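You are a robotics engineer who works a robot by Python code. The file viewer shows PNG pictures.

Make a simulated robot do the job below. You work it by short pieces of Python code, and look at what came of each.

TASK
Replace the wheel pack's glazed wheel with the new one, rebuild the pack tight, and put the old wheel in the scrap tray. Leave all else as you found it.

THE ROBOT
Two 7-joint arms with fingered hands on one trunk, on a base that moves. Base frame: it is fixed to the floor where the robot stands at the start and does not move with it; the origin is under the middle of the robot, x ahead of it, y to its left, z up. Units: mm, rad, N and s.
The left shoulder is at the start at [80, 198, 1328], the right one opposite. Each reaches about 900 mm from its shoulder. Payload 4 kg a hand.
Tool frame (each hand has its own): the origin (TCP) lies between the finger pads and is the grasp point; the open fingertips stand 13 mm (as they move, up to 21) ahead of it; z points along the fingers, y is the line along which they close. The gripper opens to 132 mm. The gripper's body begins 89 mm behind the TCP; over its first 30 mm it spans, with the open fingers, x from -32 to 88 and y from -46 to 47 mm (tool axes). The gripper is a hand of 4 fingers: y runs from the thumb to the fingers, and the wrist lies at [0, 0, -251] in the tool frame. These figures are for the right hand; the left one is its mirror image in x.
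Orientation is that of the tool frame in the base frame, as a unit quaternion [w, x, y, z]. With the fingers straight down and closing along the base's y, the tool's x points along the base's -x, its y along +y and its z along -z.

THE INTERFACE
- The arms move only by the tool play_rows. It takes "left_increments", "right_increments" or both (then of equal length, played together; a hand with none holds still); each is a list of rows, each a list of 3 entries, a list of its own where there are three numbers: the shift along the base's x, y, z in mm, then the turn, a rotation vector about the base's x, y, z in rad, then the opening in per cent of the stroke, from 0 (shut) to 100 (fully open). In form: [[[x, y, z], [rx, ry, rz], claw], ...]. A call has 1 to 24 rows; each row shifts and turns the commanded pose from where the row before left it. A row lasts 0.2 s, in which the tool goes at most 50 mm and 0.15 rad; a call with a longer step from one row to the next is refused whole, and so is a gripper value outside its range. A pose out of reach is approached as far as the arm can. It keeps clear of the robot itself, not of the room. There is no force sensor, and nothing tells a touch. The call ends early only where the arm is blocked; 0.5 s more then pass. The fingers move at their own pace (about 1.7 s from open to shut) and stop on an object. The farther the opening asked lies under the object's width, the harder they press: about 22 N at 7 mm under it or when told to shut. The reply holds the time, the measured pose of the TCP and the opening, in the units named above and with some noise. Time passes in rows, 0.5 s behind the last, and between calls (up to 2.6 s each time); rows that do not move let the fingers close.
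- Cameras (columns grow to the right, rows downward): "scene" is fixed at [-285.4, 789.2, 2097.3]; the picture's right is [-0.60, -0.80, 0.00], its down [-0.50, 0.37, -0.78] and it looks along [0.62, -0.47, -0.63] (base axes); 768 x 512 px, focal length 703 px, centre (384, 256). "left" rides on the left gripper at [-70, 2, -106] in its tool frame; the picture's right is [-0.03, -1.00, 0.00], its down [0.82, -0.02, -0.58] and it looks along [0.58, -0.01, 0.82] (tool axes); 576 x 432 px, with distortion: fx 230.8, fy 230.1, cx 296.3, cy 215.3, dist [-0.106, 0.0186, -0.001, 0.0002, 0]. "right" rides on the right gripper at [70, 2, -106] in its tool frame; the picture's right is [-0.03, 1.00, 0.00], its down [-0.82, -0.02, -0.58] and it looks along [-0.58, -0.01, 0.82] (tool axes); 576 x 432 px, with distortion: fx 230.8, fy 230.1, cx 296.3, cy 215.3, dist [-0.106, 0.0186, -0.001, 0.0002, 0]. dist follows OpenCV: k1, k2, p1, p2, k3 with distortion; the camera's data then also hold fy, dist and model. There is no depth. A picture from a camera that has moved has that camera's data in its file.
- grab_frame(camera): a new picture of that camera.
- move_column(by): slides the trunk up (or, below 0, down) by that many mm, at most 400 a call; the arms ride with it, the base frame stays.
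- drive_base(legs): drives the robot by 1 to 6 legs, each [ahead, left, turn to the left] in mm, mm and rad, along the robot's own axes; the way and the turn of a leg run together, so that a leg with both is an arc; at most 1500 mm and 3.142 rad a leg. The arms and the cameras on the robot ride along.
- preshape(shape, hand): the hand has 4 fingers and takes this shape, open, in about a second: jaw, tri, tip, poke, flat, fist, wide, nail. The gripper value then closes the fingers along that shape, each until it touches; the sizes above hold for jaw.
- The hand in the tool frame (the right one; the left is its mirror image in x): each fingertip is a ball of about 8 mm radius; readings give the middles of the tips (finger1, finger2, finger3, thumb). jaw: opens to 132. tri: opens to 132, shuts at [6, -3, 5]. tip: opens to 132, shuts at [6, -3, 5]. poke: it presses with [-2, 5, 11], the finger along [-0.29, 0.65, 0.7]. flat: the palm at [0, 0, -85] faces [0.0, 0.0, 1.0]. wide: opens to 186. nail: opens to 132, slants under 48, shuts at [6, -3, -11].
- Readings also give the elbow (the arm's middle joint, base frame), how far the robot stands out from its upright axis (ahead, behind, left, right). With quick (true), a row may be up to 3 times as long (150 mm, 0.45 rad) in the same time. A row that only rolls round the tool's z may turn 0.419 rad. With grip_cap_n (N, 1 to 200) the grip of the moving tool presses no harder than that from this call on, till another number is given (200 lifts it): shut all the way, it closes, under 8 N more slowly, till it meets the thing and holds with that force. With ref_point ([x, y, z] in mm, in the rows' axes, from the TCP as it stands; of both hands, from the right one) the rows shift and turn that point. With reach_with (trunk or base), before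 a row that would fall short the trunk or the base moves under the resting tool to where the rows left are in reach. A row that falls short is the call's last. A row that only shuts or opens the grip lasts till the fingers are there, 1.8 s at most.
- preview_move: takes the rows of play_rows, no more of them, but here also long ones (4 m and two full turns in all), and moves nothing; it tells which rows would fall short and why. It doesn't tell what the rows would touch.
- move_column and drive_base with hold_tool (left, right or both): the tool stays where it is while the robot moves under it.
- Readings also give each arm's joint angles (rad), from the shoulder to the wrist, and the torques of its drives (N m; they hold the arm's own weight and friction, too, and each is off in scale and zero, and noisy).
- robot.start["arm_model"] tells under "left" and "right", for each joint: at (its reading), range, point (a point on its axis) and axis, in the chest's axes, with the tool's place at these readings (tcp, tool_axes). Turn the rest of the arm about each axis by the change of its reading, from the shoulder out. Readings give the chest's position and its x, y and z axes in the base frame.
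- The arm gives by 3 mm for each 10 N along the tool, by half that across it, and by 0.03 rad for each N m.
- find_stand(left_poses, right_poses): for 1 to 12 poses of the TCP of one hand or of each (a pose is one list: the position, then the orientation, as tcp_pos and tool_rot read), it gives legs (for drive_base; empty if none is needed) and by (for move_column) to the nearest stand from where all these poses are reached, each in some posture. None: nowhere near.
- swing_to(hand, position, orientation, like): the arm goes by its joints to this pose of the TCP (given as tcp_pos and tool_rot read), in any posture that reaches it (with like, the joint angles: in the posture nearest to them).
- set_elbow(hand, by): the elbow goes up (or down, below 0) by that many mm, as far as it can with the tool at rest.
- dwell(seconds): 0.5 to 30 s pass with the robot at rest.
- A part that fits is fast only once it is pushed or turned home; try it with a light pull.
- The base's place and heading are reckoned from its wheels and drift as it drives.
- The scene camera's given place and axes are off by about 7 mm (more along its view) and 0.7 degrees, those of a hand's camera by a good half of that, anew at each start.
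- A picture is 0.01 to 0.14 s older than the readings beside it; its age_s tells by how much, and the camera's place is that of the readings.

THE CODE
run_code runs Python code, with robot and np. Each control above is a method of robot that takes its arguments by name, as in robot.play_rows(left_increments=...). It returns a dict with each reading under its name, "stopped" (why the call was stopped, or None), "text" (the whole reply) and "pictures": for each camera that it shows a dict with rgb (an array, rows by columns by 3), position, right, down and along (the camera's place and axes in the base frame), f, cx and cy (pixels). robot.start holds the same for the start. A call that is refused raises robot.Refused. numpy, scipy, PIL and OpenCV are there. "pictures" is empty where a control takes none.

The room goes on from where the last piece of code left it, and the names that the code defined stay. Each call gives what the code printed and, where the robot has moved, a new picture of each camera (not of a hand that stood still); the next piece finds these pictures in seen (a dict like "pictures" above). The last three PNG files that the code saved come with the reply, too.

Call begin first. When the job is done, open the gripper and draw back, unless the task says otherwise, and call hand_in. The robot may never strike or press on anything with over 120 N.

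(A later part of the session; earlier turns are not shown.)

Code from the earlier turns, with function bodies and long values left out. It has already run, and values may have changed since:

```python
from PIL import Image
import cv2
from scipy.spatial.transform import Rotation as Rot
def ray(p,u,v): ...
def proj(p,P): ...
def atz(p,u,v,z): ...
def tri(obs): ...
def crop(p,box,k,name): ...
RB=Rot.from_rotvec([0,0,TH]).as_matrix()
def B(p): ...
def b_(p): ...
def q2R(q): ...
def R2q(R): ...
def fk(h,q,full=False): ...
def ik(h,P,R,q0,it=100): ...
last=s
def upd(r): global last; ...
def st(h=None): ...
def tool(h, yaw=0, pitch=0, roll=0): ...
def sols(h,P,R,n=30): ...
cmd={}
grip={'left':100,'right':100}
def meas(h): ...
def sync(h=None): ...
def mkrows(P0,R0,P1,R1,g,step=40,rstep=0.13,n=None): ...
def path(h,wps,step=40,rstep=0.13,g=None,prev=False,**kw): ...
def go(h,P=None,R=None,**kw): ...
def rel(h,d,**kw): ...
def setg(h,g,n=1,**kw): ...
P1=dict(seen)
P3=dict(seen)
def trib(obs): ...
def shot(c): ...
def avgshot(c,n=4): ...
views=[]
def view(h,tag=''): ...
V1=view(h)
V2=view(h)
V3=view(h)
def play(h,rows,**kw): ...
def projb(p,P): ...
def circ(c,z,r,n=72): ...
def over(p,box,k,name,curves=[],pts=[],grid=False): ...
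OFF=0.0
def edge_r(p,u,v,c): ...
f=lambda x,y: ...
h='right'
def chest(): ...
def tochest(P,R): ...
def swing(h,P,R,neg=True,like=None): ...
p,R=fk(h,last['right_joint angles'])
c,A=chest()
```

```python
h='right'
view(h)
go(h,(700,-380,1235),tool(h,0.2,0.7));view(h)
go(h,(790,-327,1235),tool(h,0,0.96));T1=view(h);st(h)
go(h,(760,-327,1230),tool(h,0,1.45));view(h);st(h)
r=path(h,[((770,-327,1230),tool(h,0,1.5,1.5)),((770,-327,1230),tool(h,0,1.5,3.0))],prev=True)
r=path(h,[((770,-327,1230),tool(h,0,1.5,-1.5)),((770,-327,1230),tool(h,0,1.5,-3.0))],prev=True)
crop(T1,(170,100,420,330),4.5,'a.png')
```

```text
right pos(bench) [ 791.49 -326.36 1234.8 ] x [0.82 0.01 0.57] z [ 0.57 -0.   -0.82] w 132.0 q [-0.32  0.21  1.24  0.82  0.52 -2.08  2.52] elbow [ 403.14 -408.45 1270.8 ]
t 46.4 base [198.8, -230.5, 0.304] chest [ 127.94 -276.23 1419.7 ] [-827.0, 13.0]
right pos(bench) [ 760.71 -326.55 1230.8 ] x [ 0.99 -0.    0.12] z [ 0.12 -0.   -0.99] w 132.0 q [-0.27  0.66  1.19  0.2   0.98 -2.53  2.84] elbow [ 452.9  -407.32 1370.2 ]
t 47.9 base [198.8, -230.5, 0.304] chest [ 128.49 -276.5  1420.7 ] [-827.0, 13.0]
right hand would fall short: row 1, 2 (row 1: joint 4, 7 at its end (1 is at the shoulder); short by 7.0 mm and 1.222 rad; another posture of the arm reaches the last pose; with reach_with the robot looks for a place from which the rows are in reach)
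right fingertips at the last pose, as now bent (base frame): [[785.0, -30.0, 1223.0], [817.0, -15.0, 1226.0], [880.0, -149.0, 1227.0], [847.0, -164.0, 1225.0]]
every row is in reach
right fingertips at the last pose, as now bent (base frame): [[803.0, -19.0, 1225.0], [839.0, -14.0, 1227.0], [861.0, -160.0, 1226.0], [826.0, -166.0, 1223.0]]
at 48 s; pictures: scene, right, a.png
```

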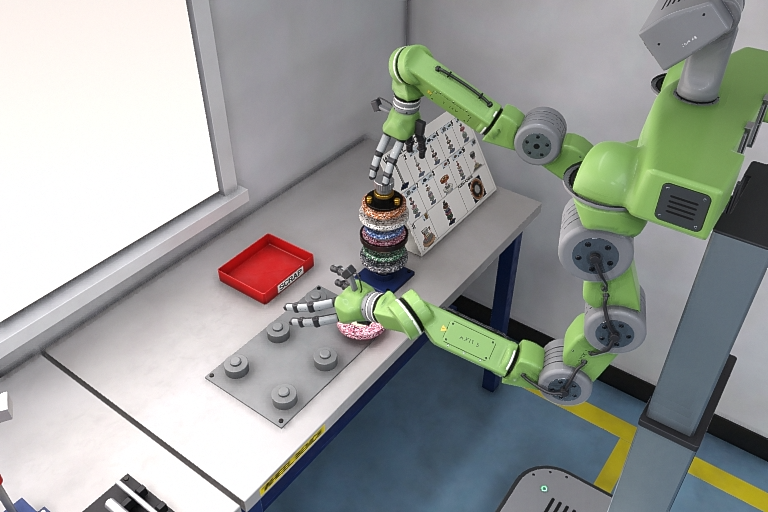

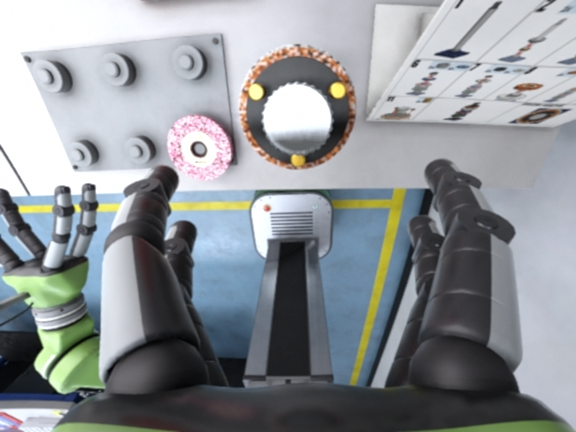

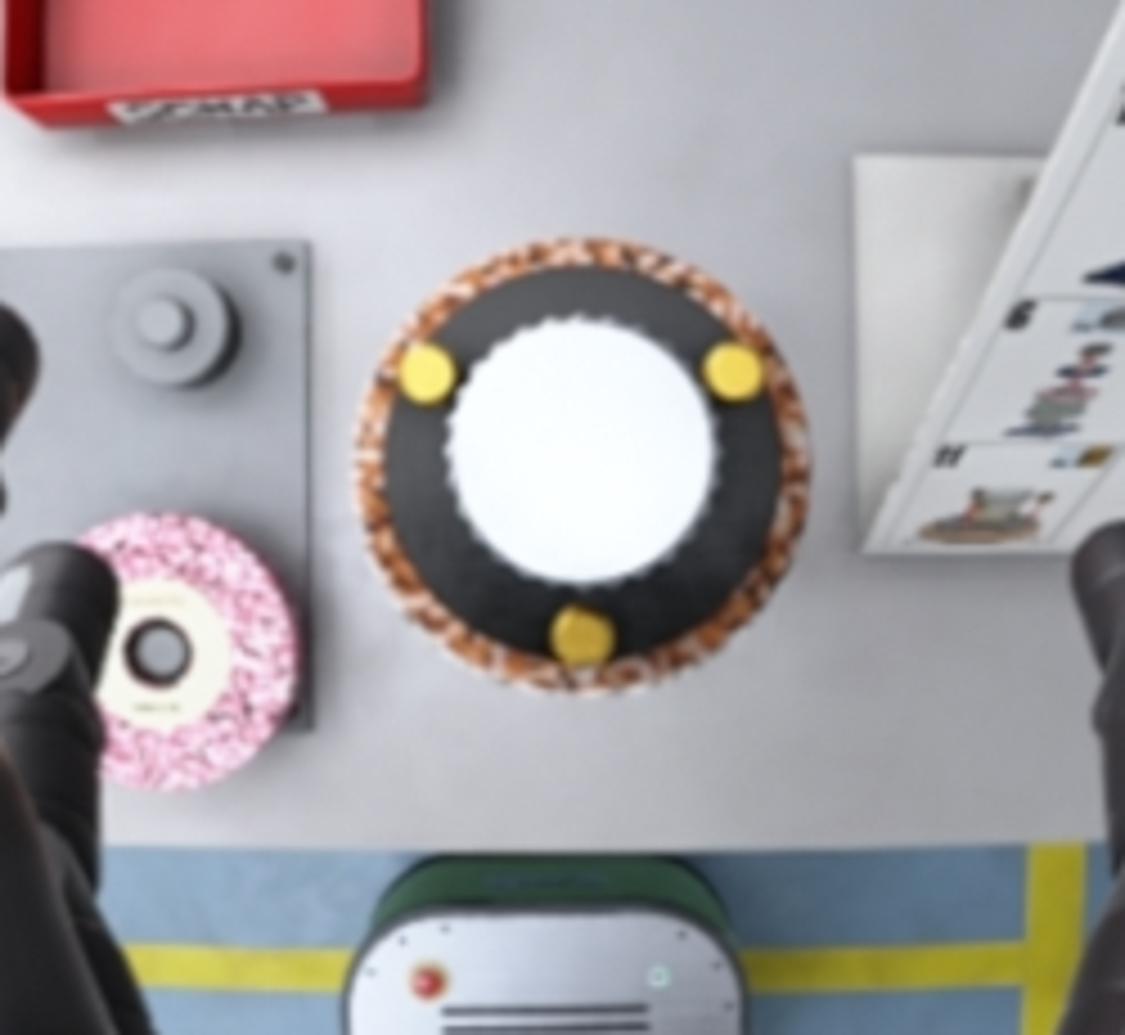

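```python
h='right'
go(h,(690,-200,1240),tool(h,0,0.96));view(h)
go('left',(730,-70,1090),tool('left',0,0.1))
go(h,(650,-70,1220),tool(h,0,0.96));
H1=view(h)
setg('left',88);H2=view(h)
setg('left',68);H3=view(h)
st()
for V,n in [(H1,'a'),(H2,'b'),(H3,'c')]: crop(V,(170,80,430,380),3.5,n+'.png')
```

```text
left pos(bench) [ 729.81  -71.45 1090.2 ] x [-0.1   0.   -0.99] z [ 0.99  0.   -0.1 ] w 87.4 q [ 0.02 -0.36  0.32  1.8   0.17 -0.33  1.57] elbow [ 169.93  -80.29 1100.2 ]
right pos(bench) [ 648.45  -71.69 1219.  ] x [0.82 0.01 0.57] z [ 0.57 -0.   -0.82] w 132.0 q [-0.93  0.31  1.56  0.08  0.12 -1.89  3.02] elbow [ 325.07 -314.29 1347.  ]
t 55.7 base [198.8, -230.5, 0.304] chest [ 127.12 -275.14 1424.1 ] [-833.0, 7.0]
at 56 s; pictures: scene, right, left, a.png, b.png, c.png
```

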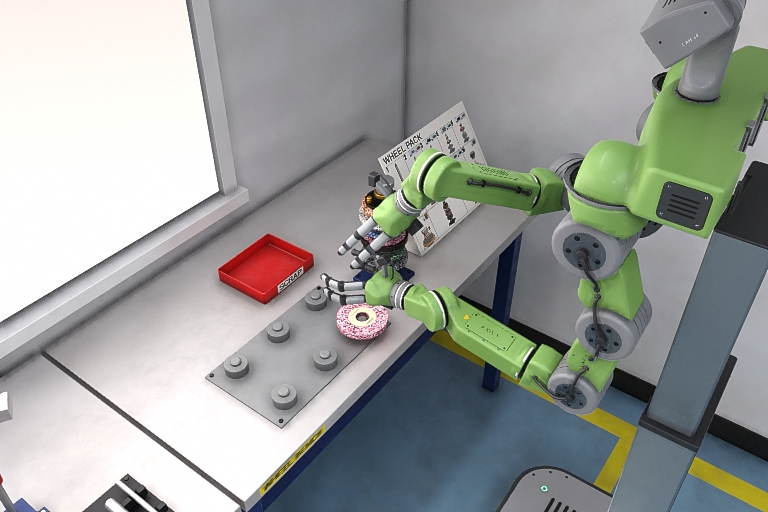

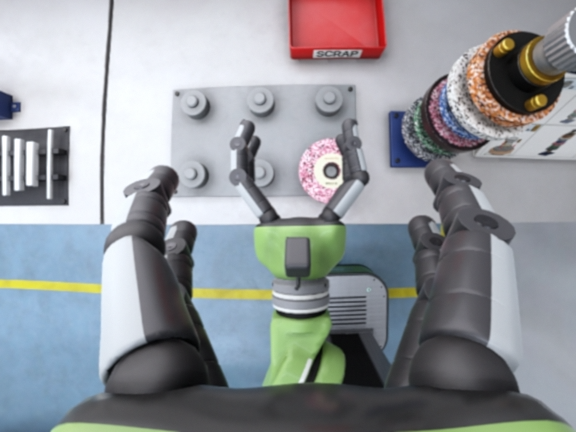

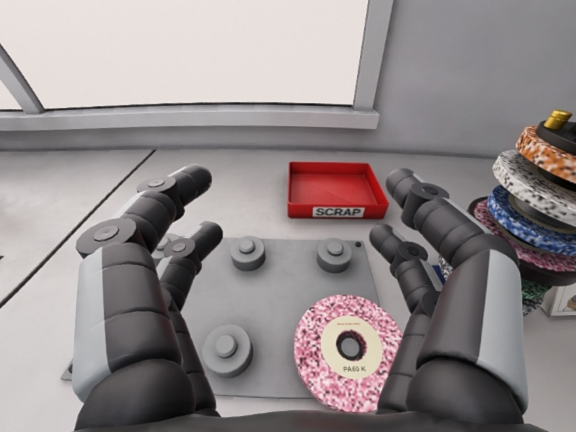

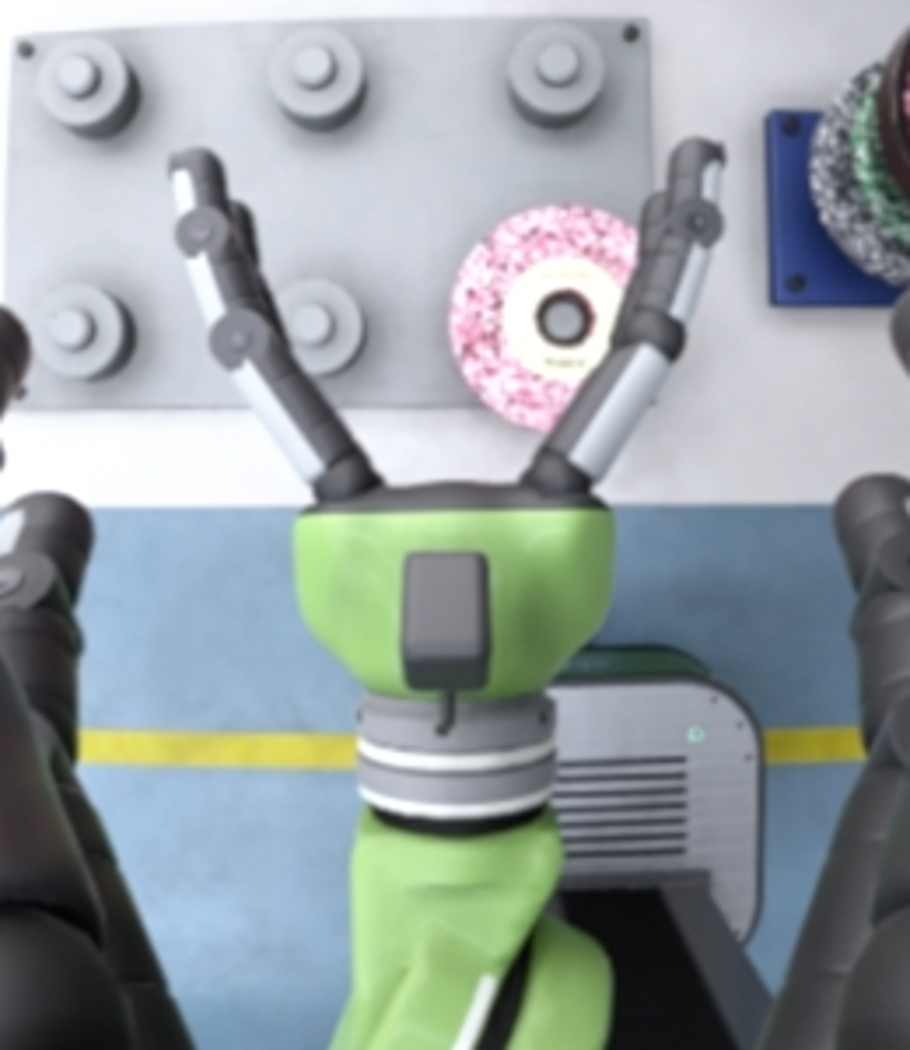

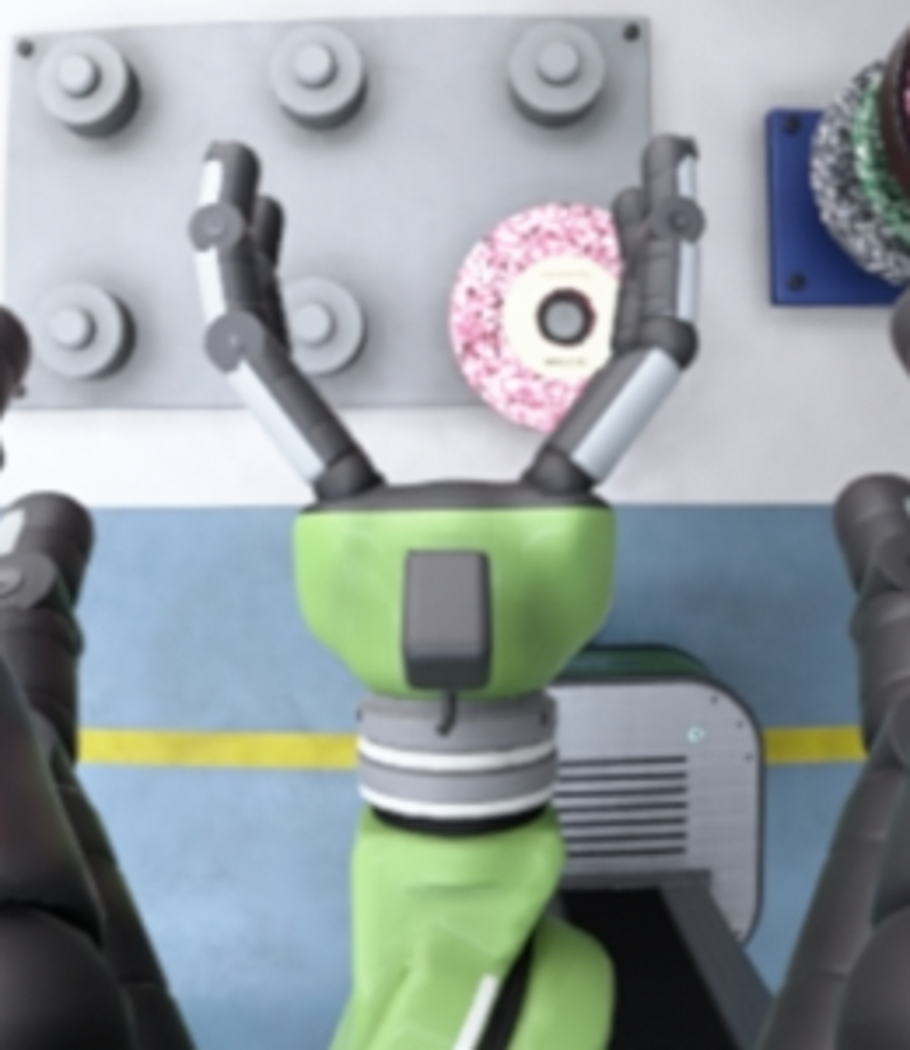

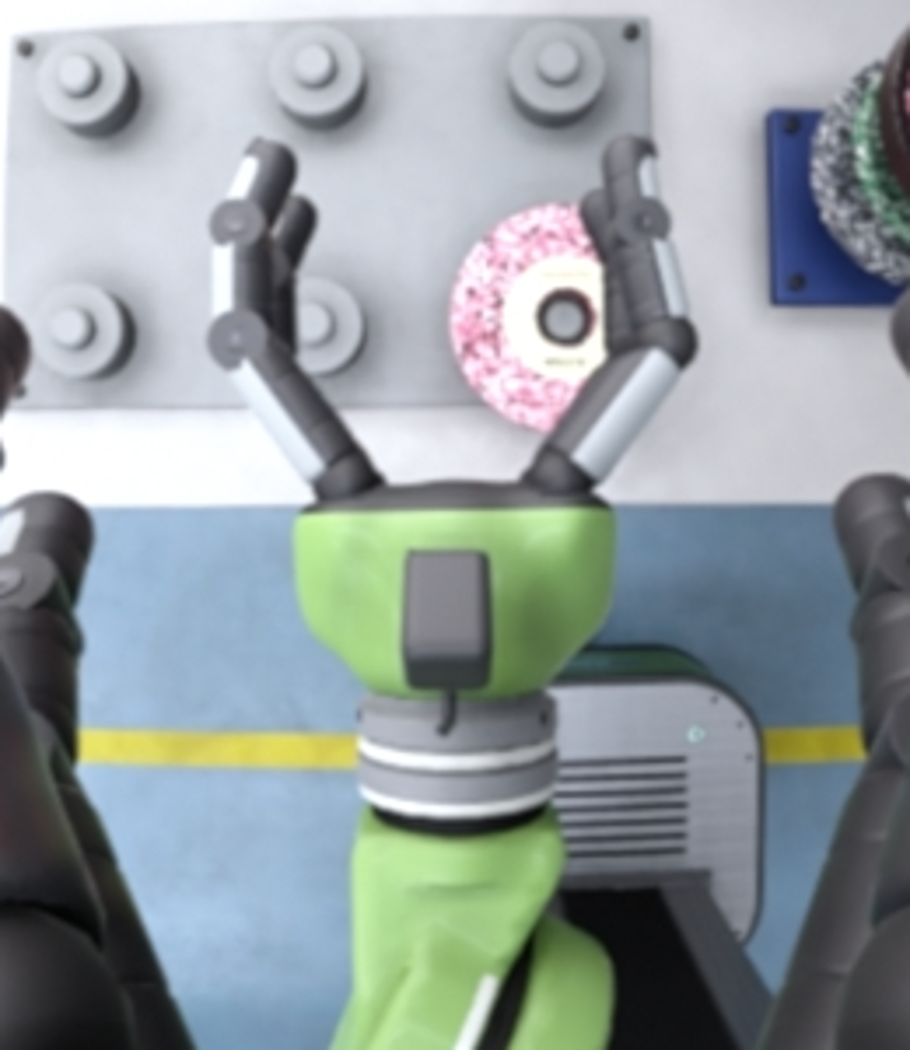

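```python
setg('left',90)
go('left',(730,-70,1060),tool('left',0,0.0,-np.pi/2))
H4=view('right')
st()
Pl,Rl=meas('left')
pts=[Pl+Rl@np.array([x,0,z]) for x in (-70,-35,0,35,70) for z in (5,-85,-138,-200)]
over(H4,(170,80,430,380),4,'a.png',pts=pts)
```

```text
left pos(bench) [ 729.85  -68.54 1060.3 ] x [-0.   -1.    0.01] z [ 1. -0. -0.] w 118.8 q [ 0.02 -0.25  0.1   1.75  0.99 -0.04  2.18] elbow [ 168.55  -78.62 1088.2 ]
right pos(bench) [ 648.8   -71.58 1218.8 ] x [0.82 0.01 0.57] z [ 0.57 -0.   -0.82] w 132.0 q [-0.93  0.31  1.56  0.08  0.12 -1.89  3.02] elbow [ 325.07 -314.29 1347.  ]
t 59.7 base [198.8, -230.5, 0.304] chest [ 127.47 -275.04 1424.1 ] [-833.0, 7.0]
at 60 s; pictures: scene, left, a.png
```

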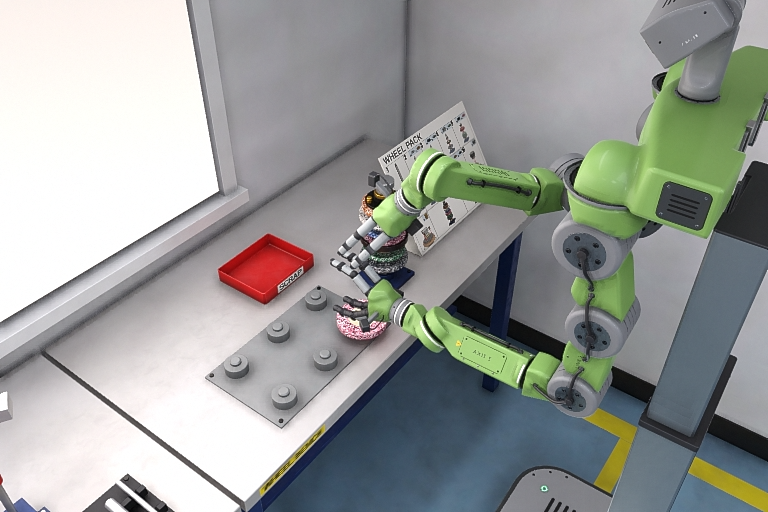

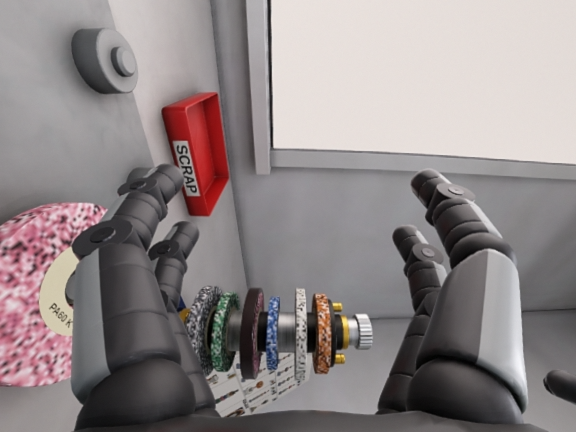

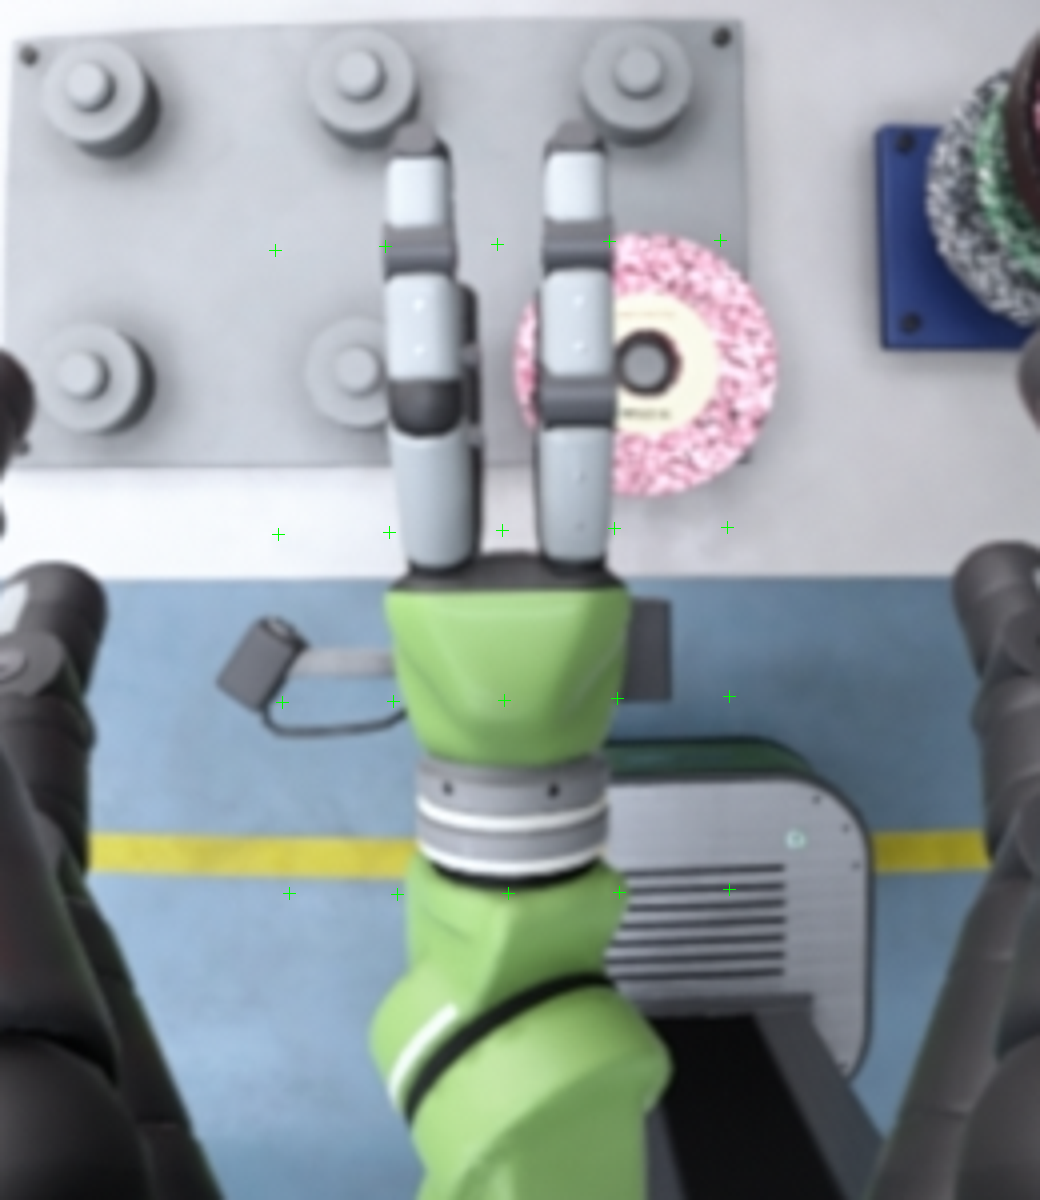

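```python
L1=avgshot('left')
crop(L1,(160,260,400,400),6,'a.png')
go('right',(680,-400,1250),tool('right',0,0.8))
go('left',(680,60,1120),tool('left',0,0.4),g=100)
r=upd(robot.drive_base(legs=[[0,226,0],[124,0,0]]))
sync();st()
```

```text
left pos(bench) [ 800.94  288.06 1119.7 ] x [-0.39 -0.   -0.92] z [ 0.92  0.   -0.39] w 132.0 q [ 0.52 -0.31  0.39  2.02  0.91 -1.24  1.4 ] elbow [ 324.37  147.53 1093.  ]
right pos(bench) [ 802.8  -172.02 1249.2 ] x [0.72 0.   0.69] z [ 0.69  0.   -0.72] w 132.0 q [-0.24 -0.47  1.52  1.43  0.56 -2.13  2.46] elbow [ 414.21 -228.33 1218.7 ]
t 68.9 base [249.7, 20.0, 0.305] chest [ 250.71  -52.61 1417.7 ] [-828.0, 12.0]
at 69 s; pictures: scene, right, left, a.png
```

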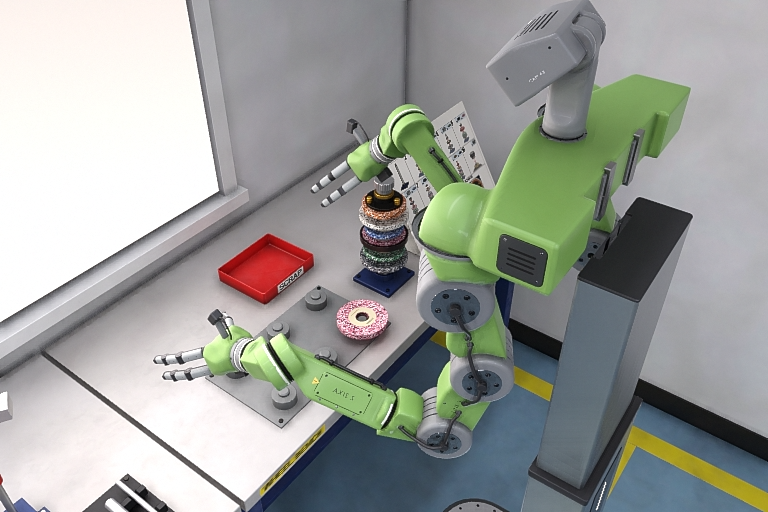

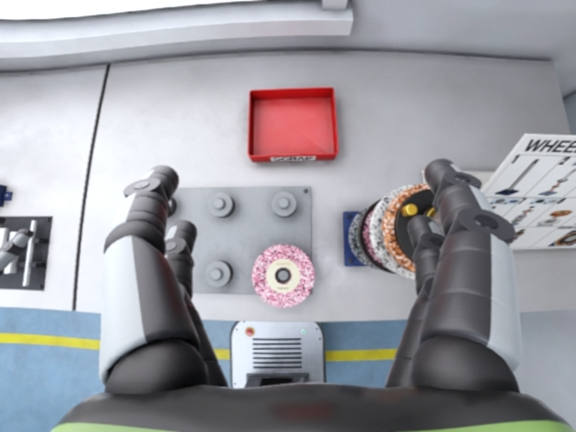

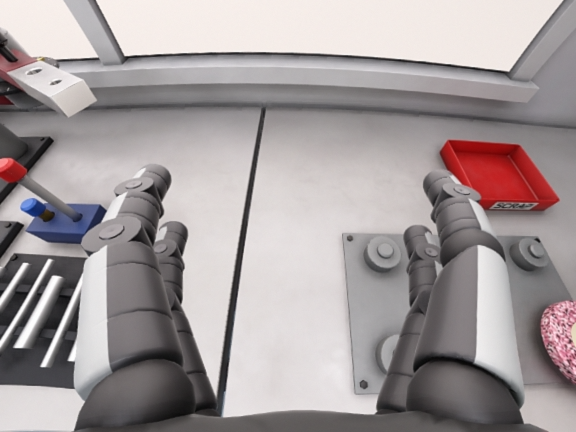

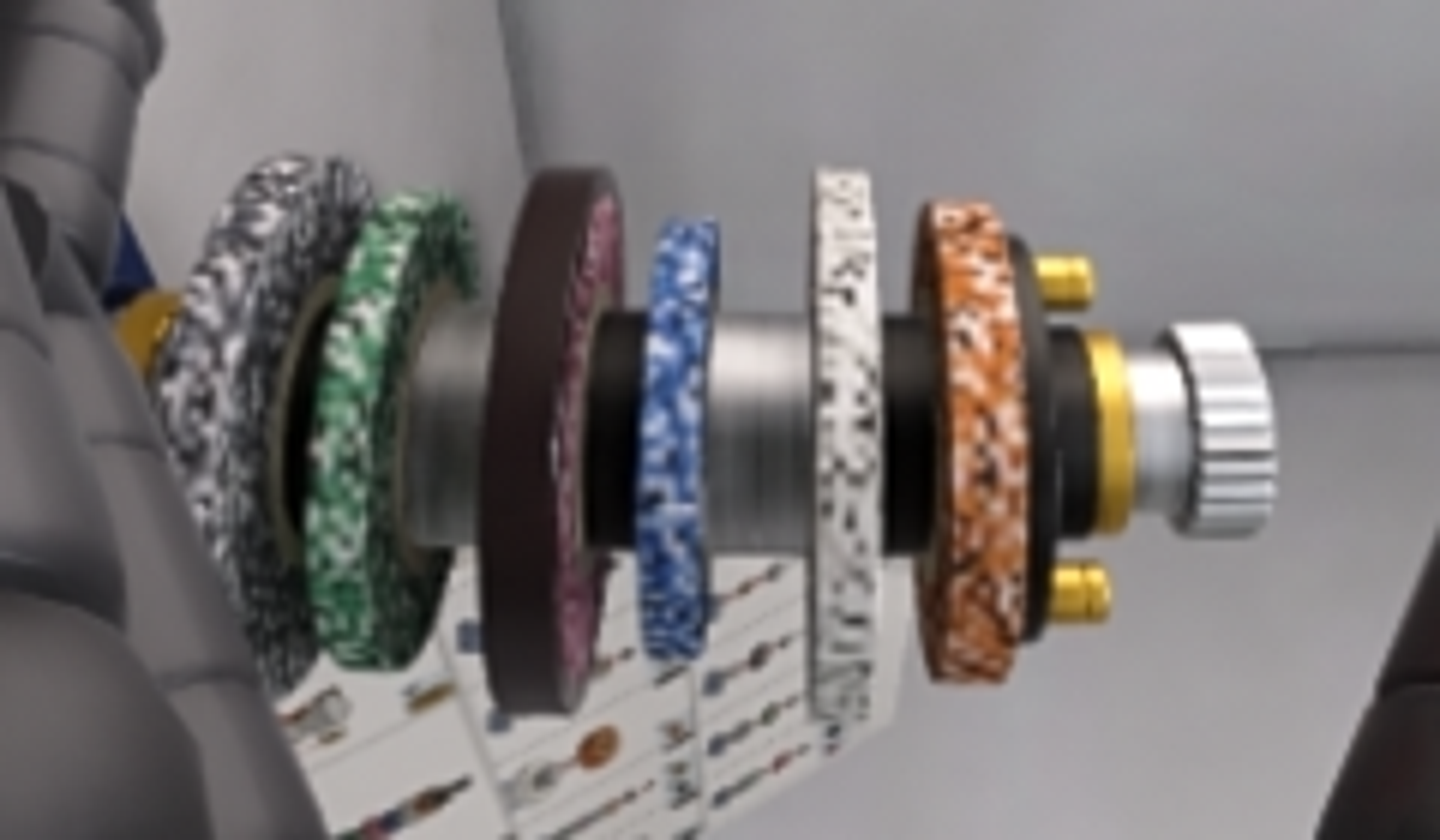

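```python
h='right'
old_views=views;views=[]
view(h)
go(h,(790,-90,1200),tool(h,0.2,0.96));view(h)
go(h,(790,-60,1040),tool(h,0.2,0.96));view(h)
go(h,(690,-60,1020),tool(h,0.2,0.55));view(h);st(h)
go(h,(760,-20,1040),tool(h,0.6,1.1,-0.3));view(h)
go(h,(780,-50,1080),tool(h,0.0,1.5,-1.5));view(h);st(h)
go(h,(700,-50,1080),tool(h,0.0,1.5,-3.0));view(h);st(h)
def sheet(vs,name,cols=3):
    W,H=576,432;rows=(len(vs)+cols-1)//cols
    im=Image.new('RGB',(W*cols,H*rows))
    for i,v in enumerate(vs): im.paste(Image.fromarray(v['rgb']),((i%cols)*W,(i//cols)*H))
    im.save(name)
sheet(views[1:],'a.png')
```

```text
right pos(bench) [ 687.23  -61.28 1023.7 ] x [0.51 0.1  0.85] z [ 0.84  0.17 -0.52] w 132.0 q [-0.77 -0.87  0.82  1.78 -0.35 -1.06  2.62] elbow [ 254.43 -319.85 1139.2 ]
t 73.9 base [249.4, 20.0, 0.305] chest [ 247.97  -51.99 1417.1 ] [-828.0, 12.0]
right pos(bench) [ 776.91  -49.77 1081.2 ] x [0.07 1.   0.01] z [ 0.06  0.   -1.  ] w 132.0 q [-0.42  0.05  1.28  0.67  0.96 -2.5   1.48] elbow [ 491.27 -173.61 1243.3 ]
t 78.3 base [249.4, 20.0, 0.305] chest [ 250.02  -51.77 1414.2 ] [-828.0, 12.0]
right pos(bench) [ 698.64  -48.43 1081.  ] x [-0.99  0.14 -0.07] z [ 0.07 -0.   -1.  ] w 132.0 q [-0.51 -0.31  1.45  0.92  1.06 -2.64  0.17] elbow [ 429.05 -191.03 1224.  ]
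t 81.3 base [249.4, 20.0, 0.305] chest [ 249.06  -52.53 1420.9 ] [-828.0, 12.0]
at 81 s; pictures: scene, right, a.png
```

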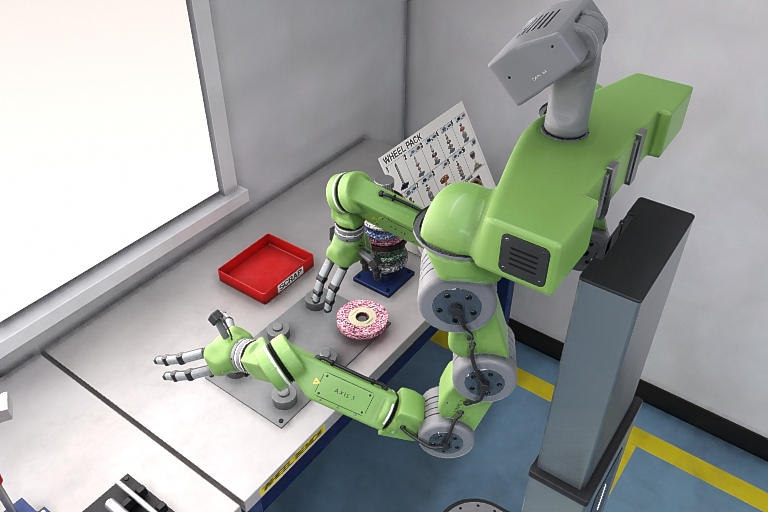

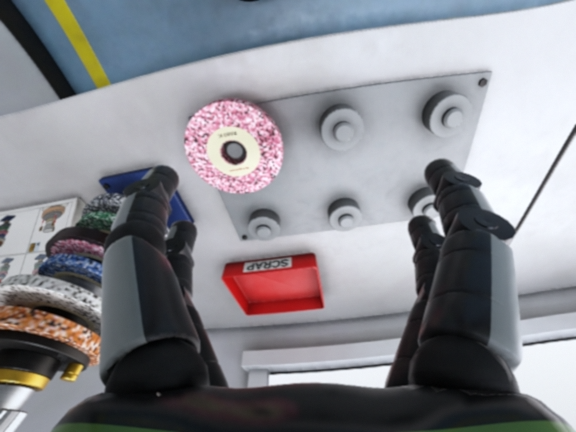

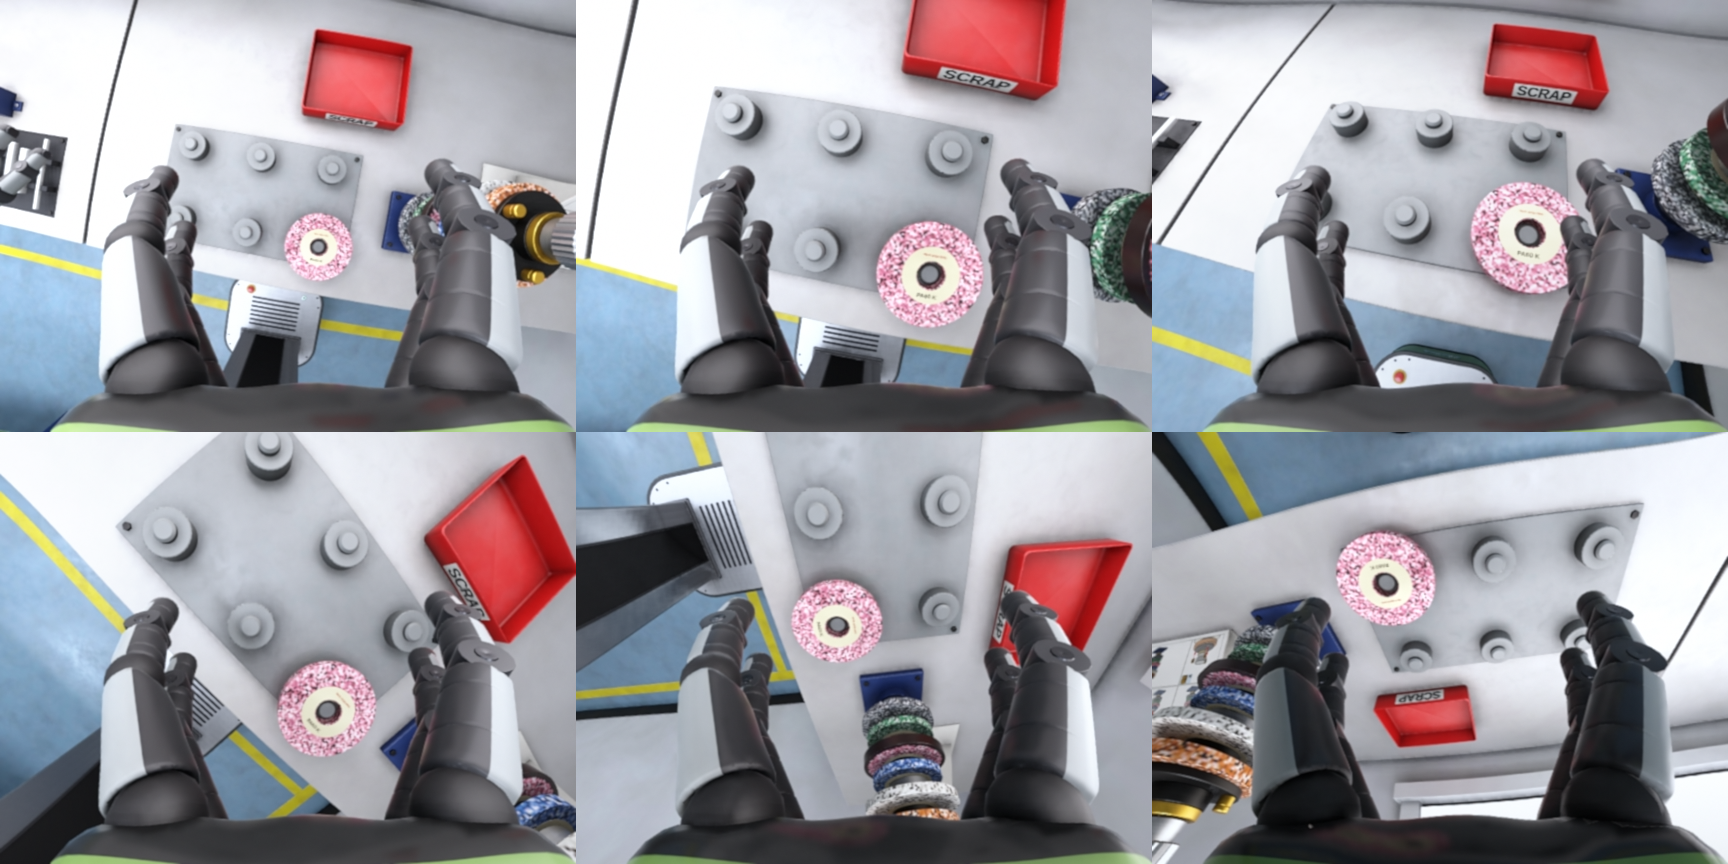

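```python
h='right'
go(h,(700,-100,1230),tool(h,0.0,np.pi/2,-np.pi));view(h)
go(h,(750,-327,1225),None);view(h);st(h)
go(h,(797,-327,1215),None);view(h);st(h)
go(h,(797,-327,1215),tool(h,0,np.pi/2,-np.pi/2));view(h);st(h)
go(h,(797,-327,1215),tool(h,0,np.pi/2,-0.3));view(h);st(h)
go(h,(790,-327,1225),tool(h,0,1.0,-0.3));view(h);st(h)
sheet(views[7:],'a.png')
```

```text
['right hand out of reach, approached as far as the arm can: row 2 (row 2: joint 3, 6 at its end (1 is at the shoulder); short by 30.0 mm and 0.035 rad)']
right pos(bench) [ 697.96  -64.84 1128.3 ] x [-0.99  0.1  -0.05] z [ 0.05  0.   -1.  ] w 132.0 q [-0.46 -0.33  1.65  0.78  1.26 -2.84  0.27] elbow [ 437.24 -195.39 1255.5 ]
t 82.1 base [249.4, 20.0, 0.305] chest [ 248.63  -52.92 1420.6 ] [-828.0, 12.0]
Traceback (most recent call last):
  File "code23", line 3, in <module>
    go(h,(700,-100,1230),tool(h,0.0,np.pi/2,-np.pi));view(h)
    ~~^^^^^^^^^^^^^^^^^^^^^^^^^^^^^^^^^^^^^^^^^^^^^^
  File "code6", line 30, in go
    def go(h,P=None,R=None,**kw): return path(h,[(P,R)],**kw)
                                         ~~~~^^^^^^^^^^^^^^^^
  File "code6", line 27, in path
    ok=play(h,rows,**kw)
  File "code16", line 6, in play
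    print([l for l in r['text'].split('\n') if 'short' in l or 'stop' in l or 'block' in l]);sync(h);st(h);raise RuntimeError('move fell short')
                                                                                                           ^^^^^^^^^^^^^^^^^^^^^^^^^^^^^^^^^^^^^
RuntimeError: move fell short
at 82 s; pictures: scene, right
```

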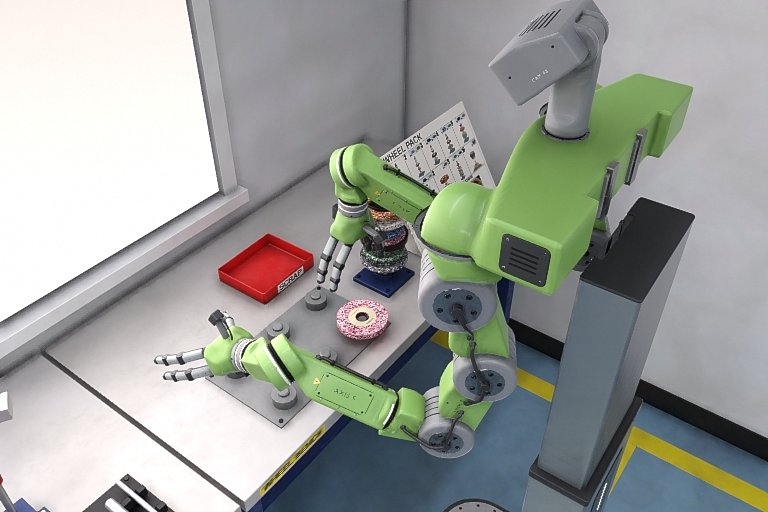

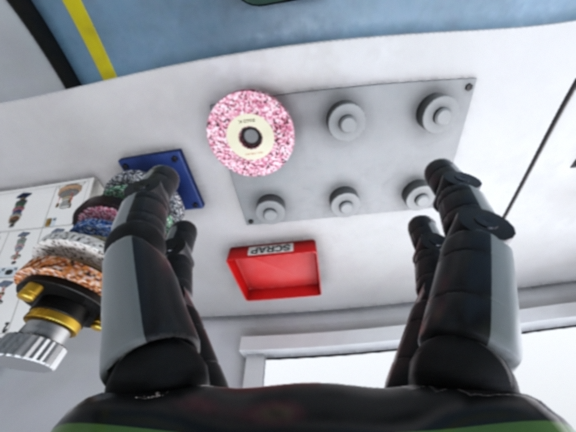

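```python
h='right'
def best(h,P,R,chz=None,n=10):
    c,A=chest()
    if chz is not None: c=np.r_[c[:2],chz]
    so=[o for o in sols(h,A.T@(B(P)-c),A.T@RB@R,n) if o[1][5]<0]
    return so[0] if so else None
for z in [1150,1180,1200,1220,1250]:
    out=[]
    for n_ in [770,797,830,860,890]:
        o=best(h,(n_,-327,z),tool(h,0,np.pi/2,-np.pi),1430)
        out.append('%5.2f'%o[0] if o else '  -- ')
    print(z,out)
print(best(h,(797,-327,1200),tool(h,0,np.pi/2,-np.pi),1430))
r=path(h,[((800,-150,1130),tool(h,0,np.pi/2,-np.pi)),((850,-150,1215),None),((797,-327,1215),None)],prev=True)
```

```text
1150 [' 0.05', ' 0.02', ' 0.22', ' 0.23', ' 0.24']
1180 ['  -- ', '  -- ', ' 0.02', ' 0.21', ' 0.24']
1200 ['  -- ', ' 0.02', ' 0.06', ' 0.17', ' 0.19']
1220 ['  -- ', '  -- ', ' 0.02', ' 0.13', ' 0.13']
1250 ['  -- ', '  -- ', '  -- ', '  -- ', '  -- ']
(np.float64(0.021781008477049557), array([ 0.18,  0.19,  1.62,  0.24,  1.28, -2.84, -0.46]), array([ 263.09, -229.99,  -88.69]))
right hand would fall short: row 3 (row 3: joint 3, 6 at its end (1 is at the shoulder); short by 23.0 mm and 0.0 rad; no clear posture reaches the last pose from here; it does with the base 0.0 mm ahead and 100.0 to the left; it does with the tool turned by [0.227, -0.122, 0.0] rad about the base axes; with reach_with the robot looks for a place from which the rows are in reach)
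right fingertips at the last pose, as now bent (base frame): [[817.0, -15.0, 1212.0], [851.0, -5.0, 1212.0], [894.0, -146.0, 1212.0], [860.0, -157.0, 1212.0]]
at 82 s; pictures: scene
```

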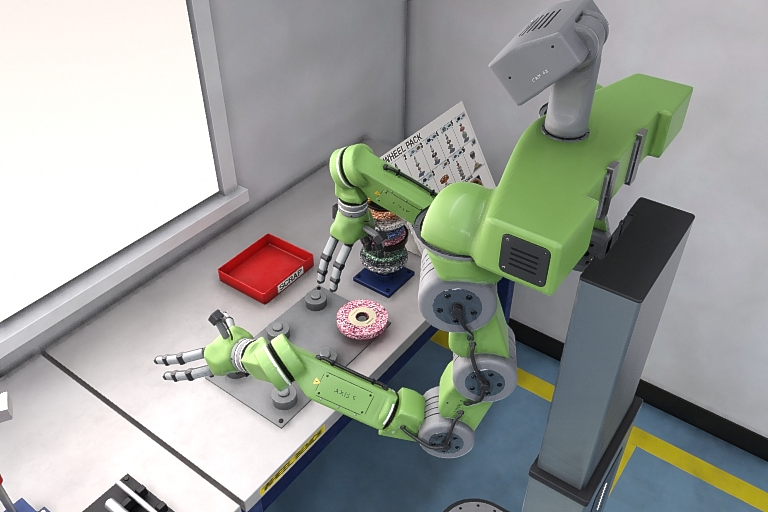

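```python
views_b=views;views=[]
r=upd(robot.drive_base(legs=[[-40,115,0]]))
sync();st()
h='right'
r=path(h,[((800,-100,1130),tool(h,0,np.pi/2,-np.pi)),((830,-130,1215),None),((797,-327,1215),None),((797,-327,1150),None),(None,tool(h,0,np.pi/2,-1.5)),(None,tool(h,0,np.pi/2,0))],prev=True)
```

```text
left pos(bench) [ 757.21  403.49 1120.4 ] x [-0.39 -0.   -0.92] z [ 0.92 -0.   -0.39] w 132.0 q [ 0.52 -0.32  0.41  2.    0.9  -1.23  1.39] elbow [ 280.2   257.35 1095.5 ]
right pos(bench) [ 655.54   51.44 1128.9 ] x [-0.99  0.1  -0.05] z [ 0.05 -0.   -1.  ] w 132.0 q [-0.47 -0.32  1.66  0.77  1.26 -2.85  0.27] elbow [ 392.41  -81.2  1256.8 ]
t 84.0 base [173.3, 117.5, 0.307] chest [ 204.28   63.53 1421.1 ] [-831.0, 9.0]
every row is in reach
right fingertips at the last pose, as now bent (base frame): [[896.0, -150.0, 1146.0], [862.0, -161.0, 1146.0], [819.0, -19.0, 1145.0], [854.0, -8.0, 1145.0]]
at 84 s; pictures: scene, right, left
```

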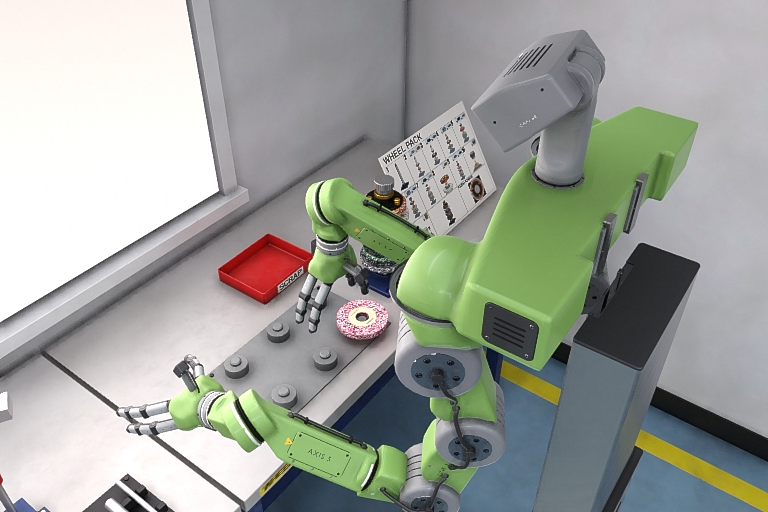

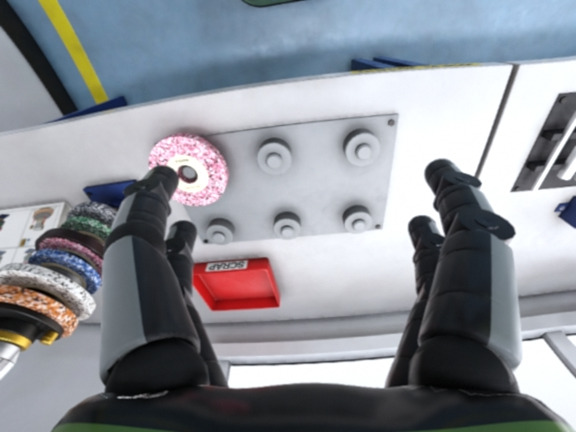

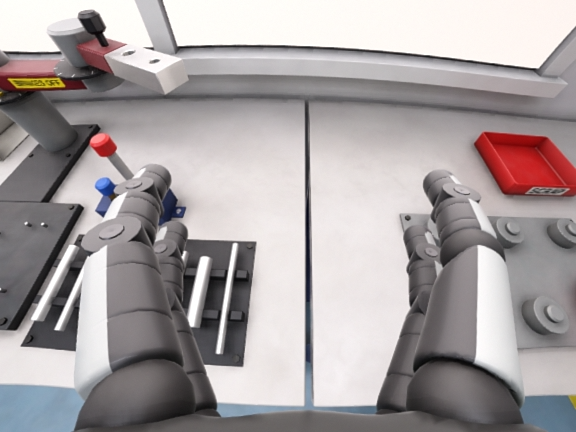

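```python
h='right'
D=lambda roll: tool('right',0,np.pi/2,roll)
def fine(h,P=None,R=None,tol=0.6,n=2,dw=0.5):
    # closed-loop correction in free air
    P=cmd[h][0] if P is None else np.array(P,float);R=cmd[h][1] if R is None else R
    for i in range(n):
        Pm,Rm=rd(h)
        e=P-Pm;er=Rot.from_matrix(R@Rm.T).as_rotvec()
        if np.linalg.norm(e)<tol and np.linalg.norm(er)<0.004: break
        if np.linalg.norm(e)>12 or np.linalg.norm(er)>0.1: raise RuntimeError('far off %s %s'%(e,er))
        play(h,[[B(e).tolist(),B(er).tolist(),float(grip[h])]])
    cmd[h]=(P,R)
def rd(h,n=3):
    Ps=[];Rs=[]
    for i in range(n):
        r=robot.dwell(seconds=0.5) if i==0 else robot.grab_frame(camera=h)
        if h+'_tcp_pos' in r:
            upd(r);P,R=meas(h);Ps.append(P);Rs.append(R)
    return np.mean(Ps,0),Rot.from_matrix(Rs).mean().as_matrix()
r=robot.grab_frame(camera='right');print(r.keys(),r['text'])
view(h)
go(h,(740,-40,1030),D(-np.pi));view(h)
for i in range(4):
    r=upd(robot.dwell(seconds=0.5));print(meas(h)[0],Rot.from_matrix(meas(h)[1]@cmd[h][1].T).as_rotvec()*1000)
go(h,(800,-40,1030),D(-np.pi/2));view(h)
go(h,(830,-40,1060),D(-0.2));view(h);st(h)
go(h,(800,-60,1060),tool(h,0,1.0,-0.1));view(h)
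path(h,[((830,-130,1225),None),((790,-327,1225),None)]);view(h)
go(h,(797,-327,1210),D(-0.1));view(h);st(h)
go(h,(797,-327,1210),D(-np.pi/2));view(h);st(h)
go(h,(797,-327,1210),D(-np.pi));view(h);st(h)
sheet(views,'a.png')
```

```text
dict_keys(['stopped', 'text', 'taken', 'pictures']) taken
[ 740.4   -43.73 1032.8 ] [ 3.96 -0.59 -7.1 ]
[ 740.4   -43.73 1032.9 ] [ 3.96 -0.59 -7.1 ]
[ 740.4   -43.73 1032.8 ] [ 3.96 -0.59 -7.1 ]
[ 740.4   -43.73 1032.8 ] [ 3.96 -0.59 -7.1 ]
right pos(bench) [ 829.92  -42.42 1059.1 ] x [0.98 0.19 0.  ] z [ 0. -0. -1.] w 132.0 q [-0.16  0.44  1.06  0.26  0.76 -2.19  2.32] elbow [ 525.3   -94.69 1292.4 ]
t 93.6 base [173.5, 117.2, 0.307] chest [ 207.64   61.88 1418.1 ] [-831.0, 9.0]
right pos(bench) [ 795.2  -328.95 1210.9 ] x [0.99 0.1  0.  ] z [ 0. -0. -1.] w 132.0 q [ 0.37  0.64  1.25  0.12  1.13 -2.69  2.24] elbow [ 518.71 -225.49 1370.  ]
t 100.2 base [173.5, 117.2, 0.307] chest [ 207.94   60.12 1413.5 ] [-823.0, 17.0]
right pos(bench) [ 796.13 -331.74 1209.9 ] x [0. 1. 0.] z [ 0.  0. -1.] w 132.0 q [ 0.38  0.63  1.16  0.27  1.28 -2.84  0.91] elbow [ 521.89 -229.48 1352.6 ]
t 102.9 base [173.5, 117.2, 0.307] chest [ 208.12   59.65 1414.7 ] [-823.0, 17.0]
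right pos(bench) [ 796.28 -330.22 1210.6 ] x [-1. -0.  0.] z [-0. -0. -1.] w 132.0 q [ 0.37  0.62  1.16  0.26  1.25 -2.81 -0.69] elbow [ 525.49 -225.87 1355.5 ]
t 106.0 base [173.5, 117.2, 0.307] chest [ 206.76   59.33 1418.8 ] [-823.0, 17.0]
at 106 s; pictures: scene, right, left, a.png
```

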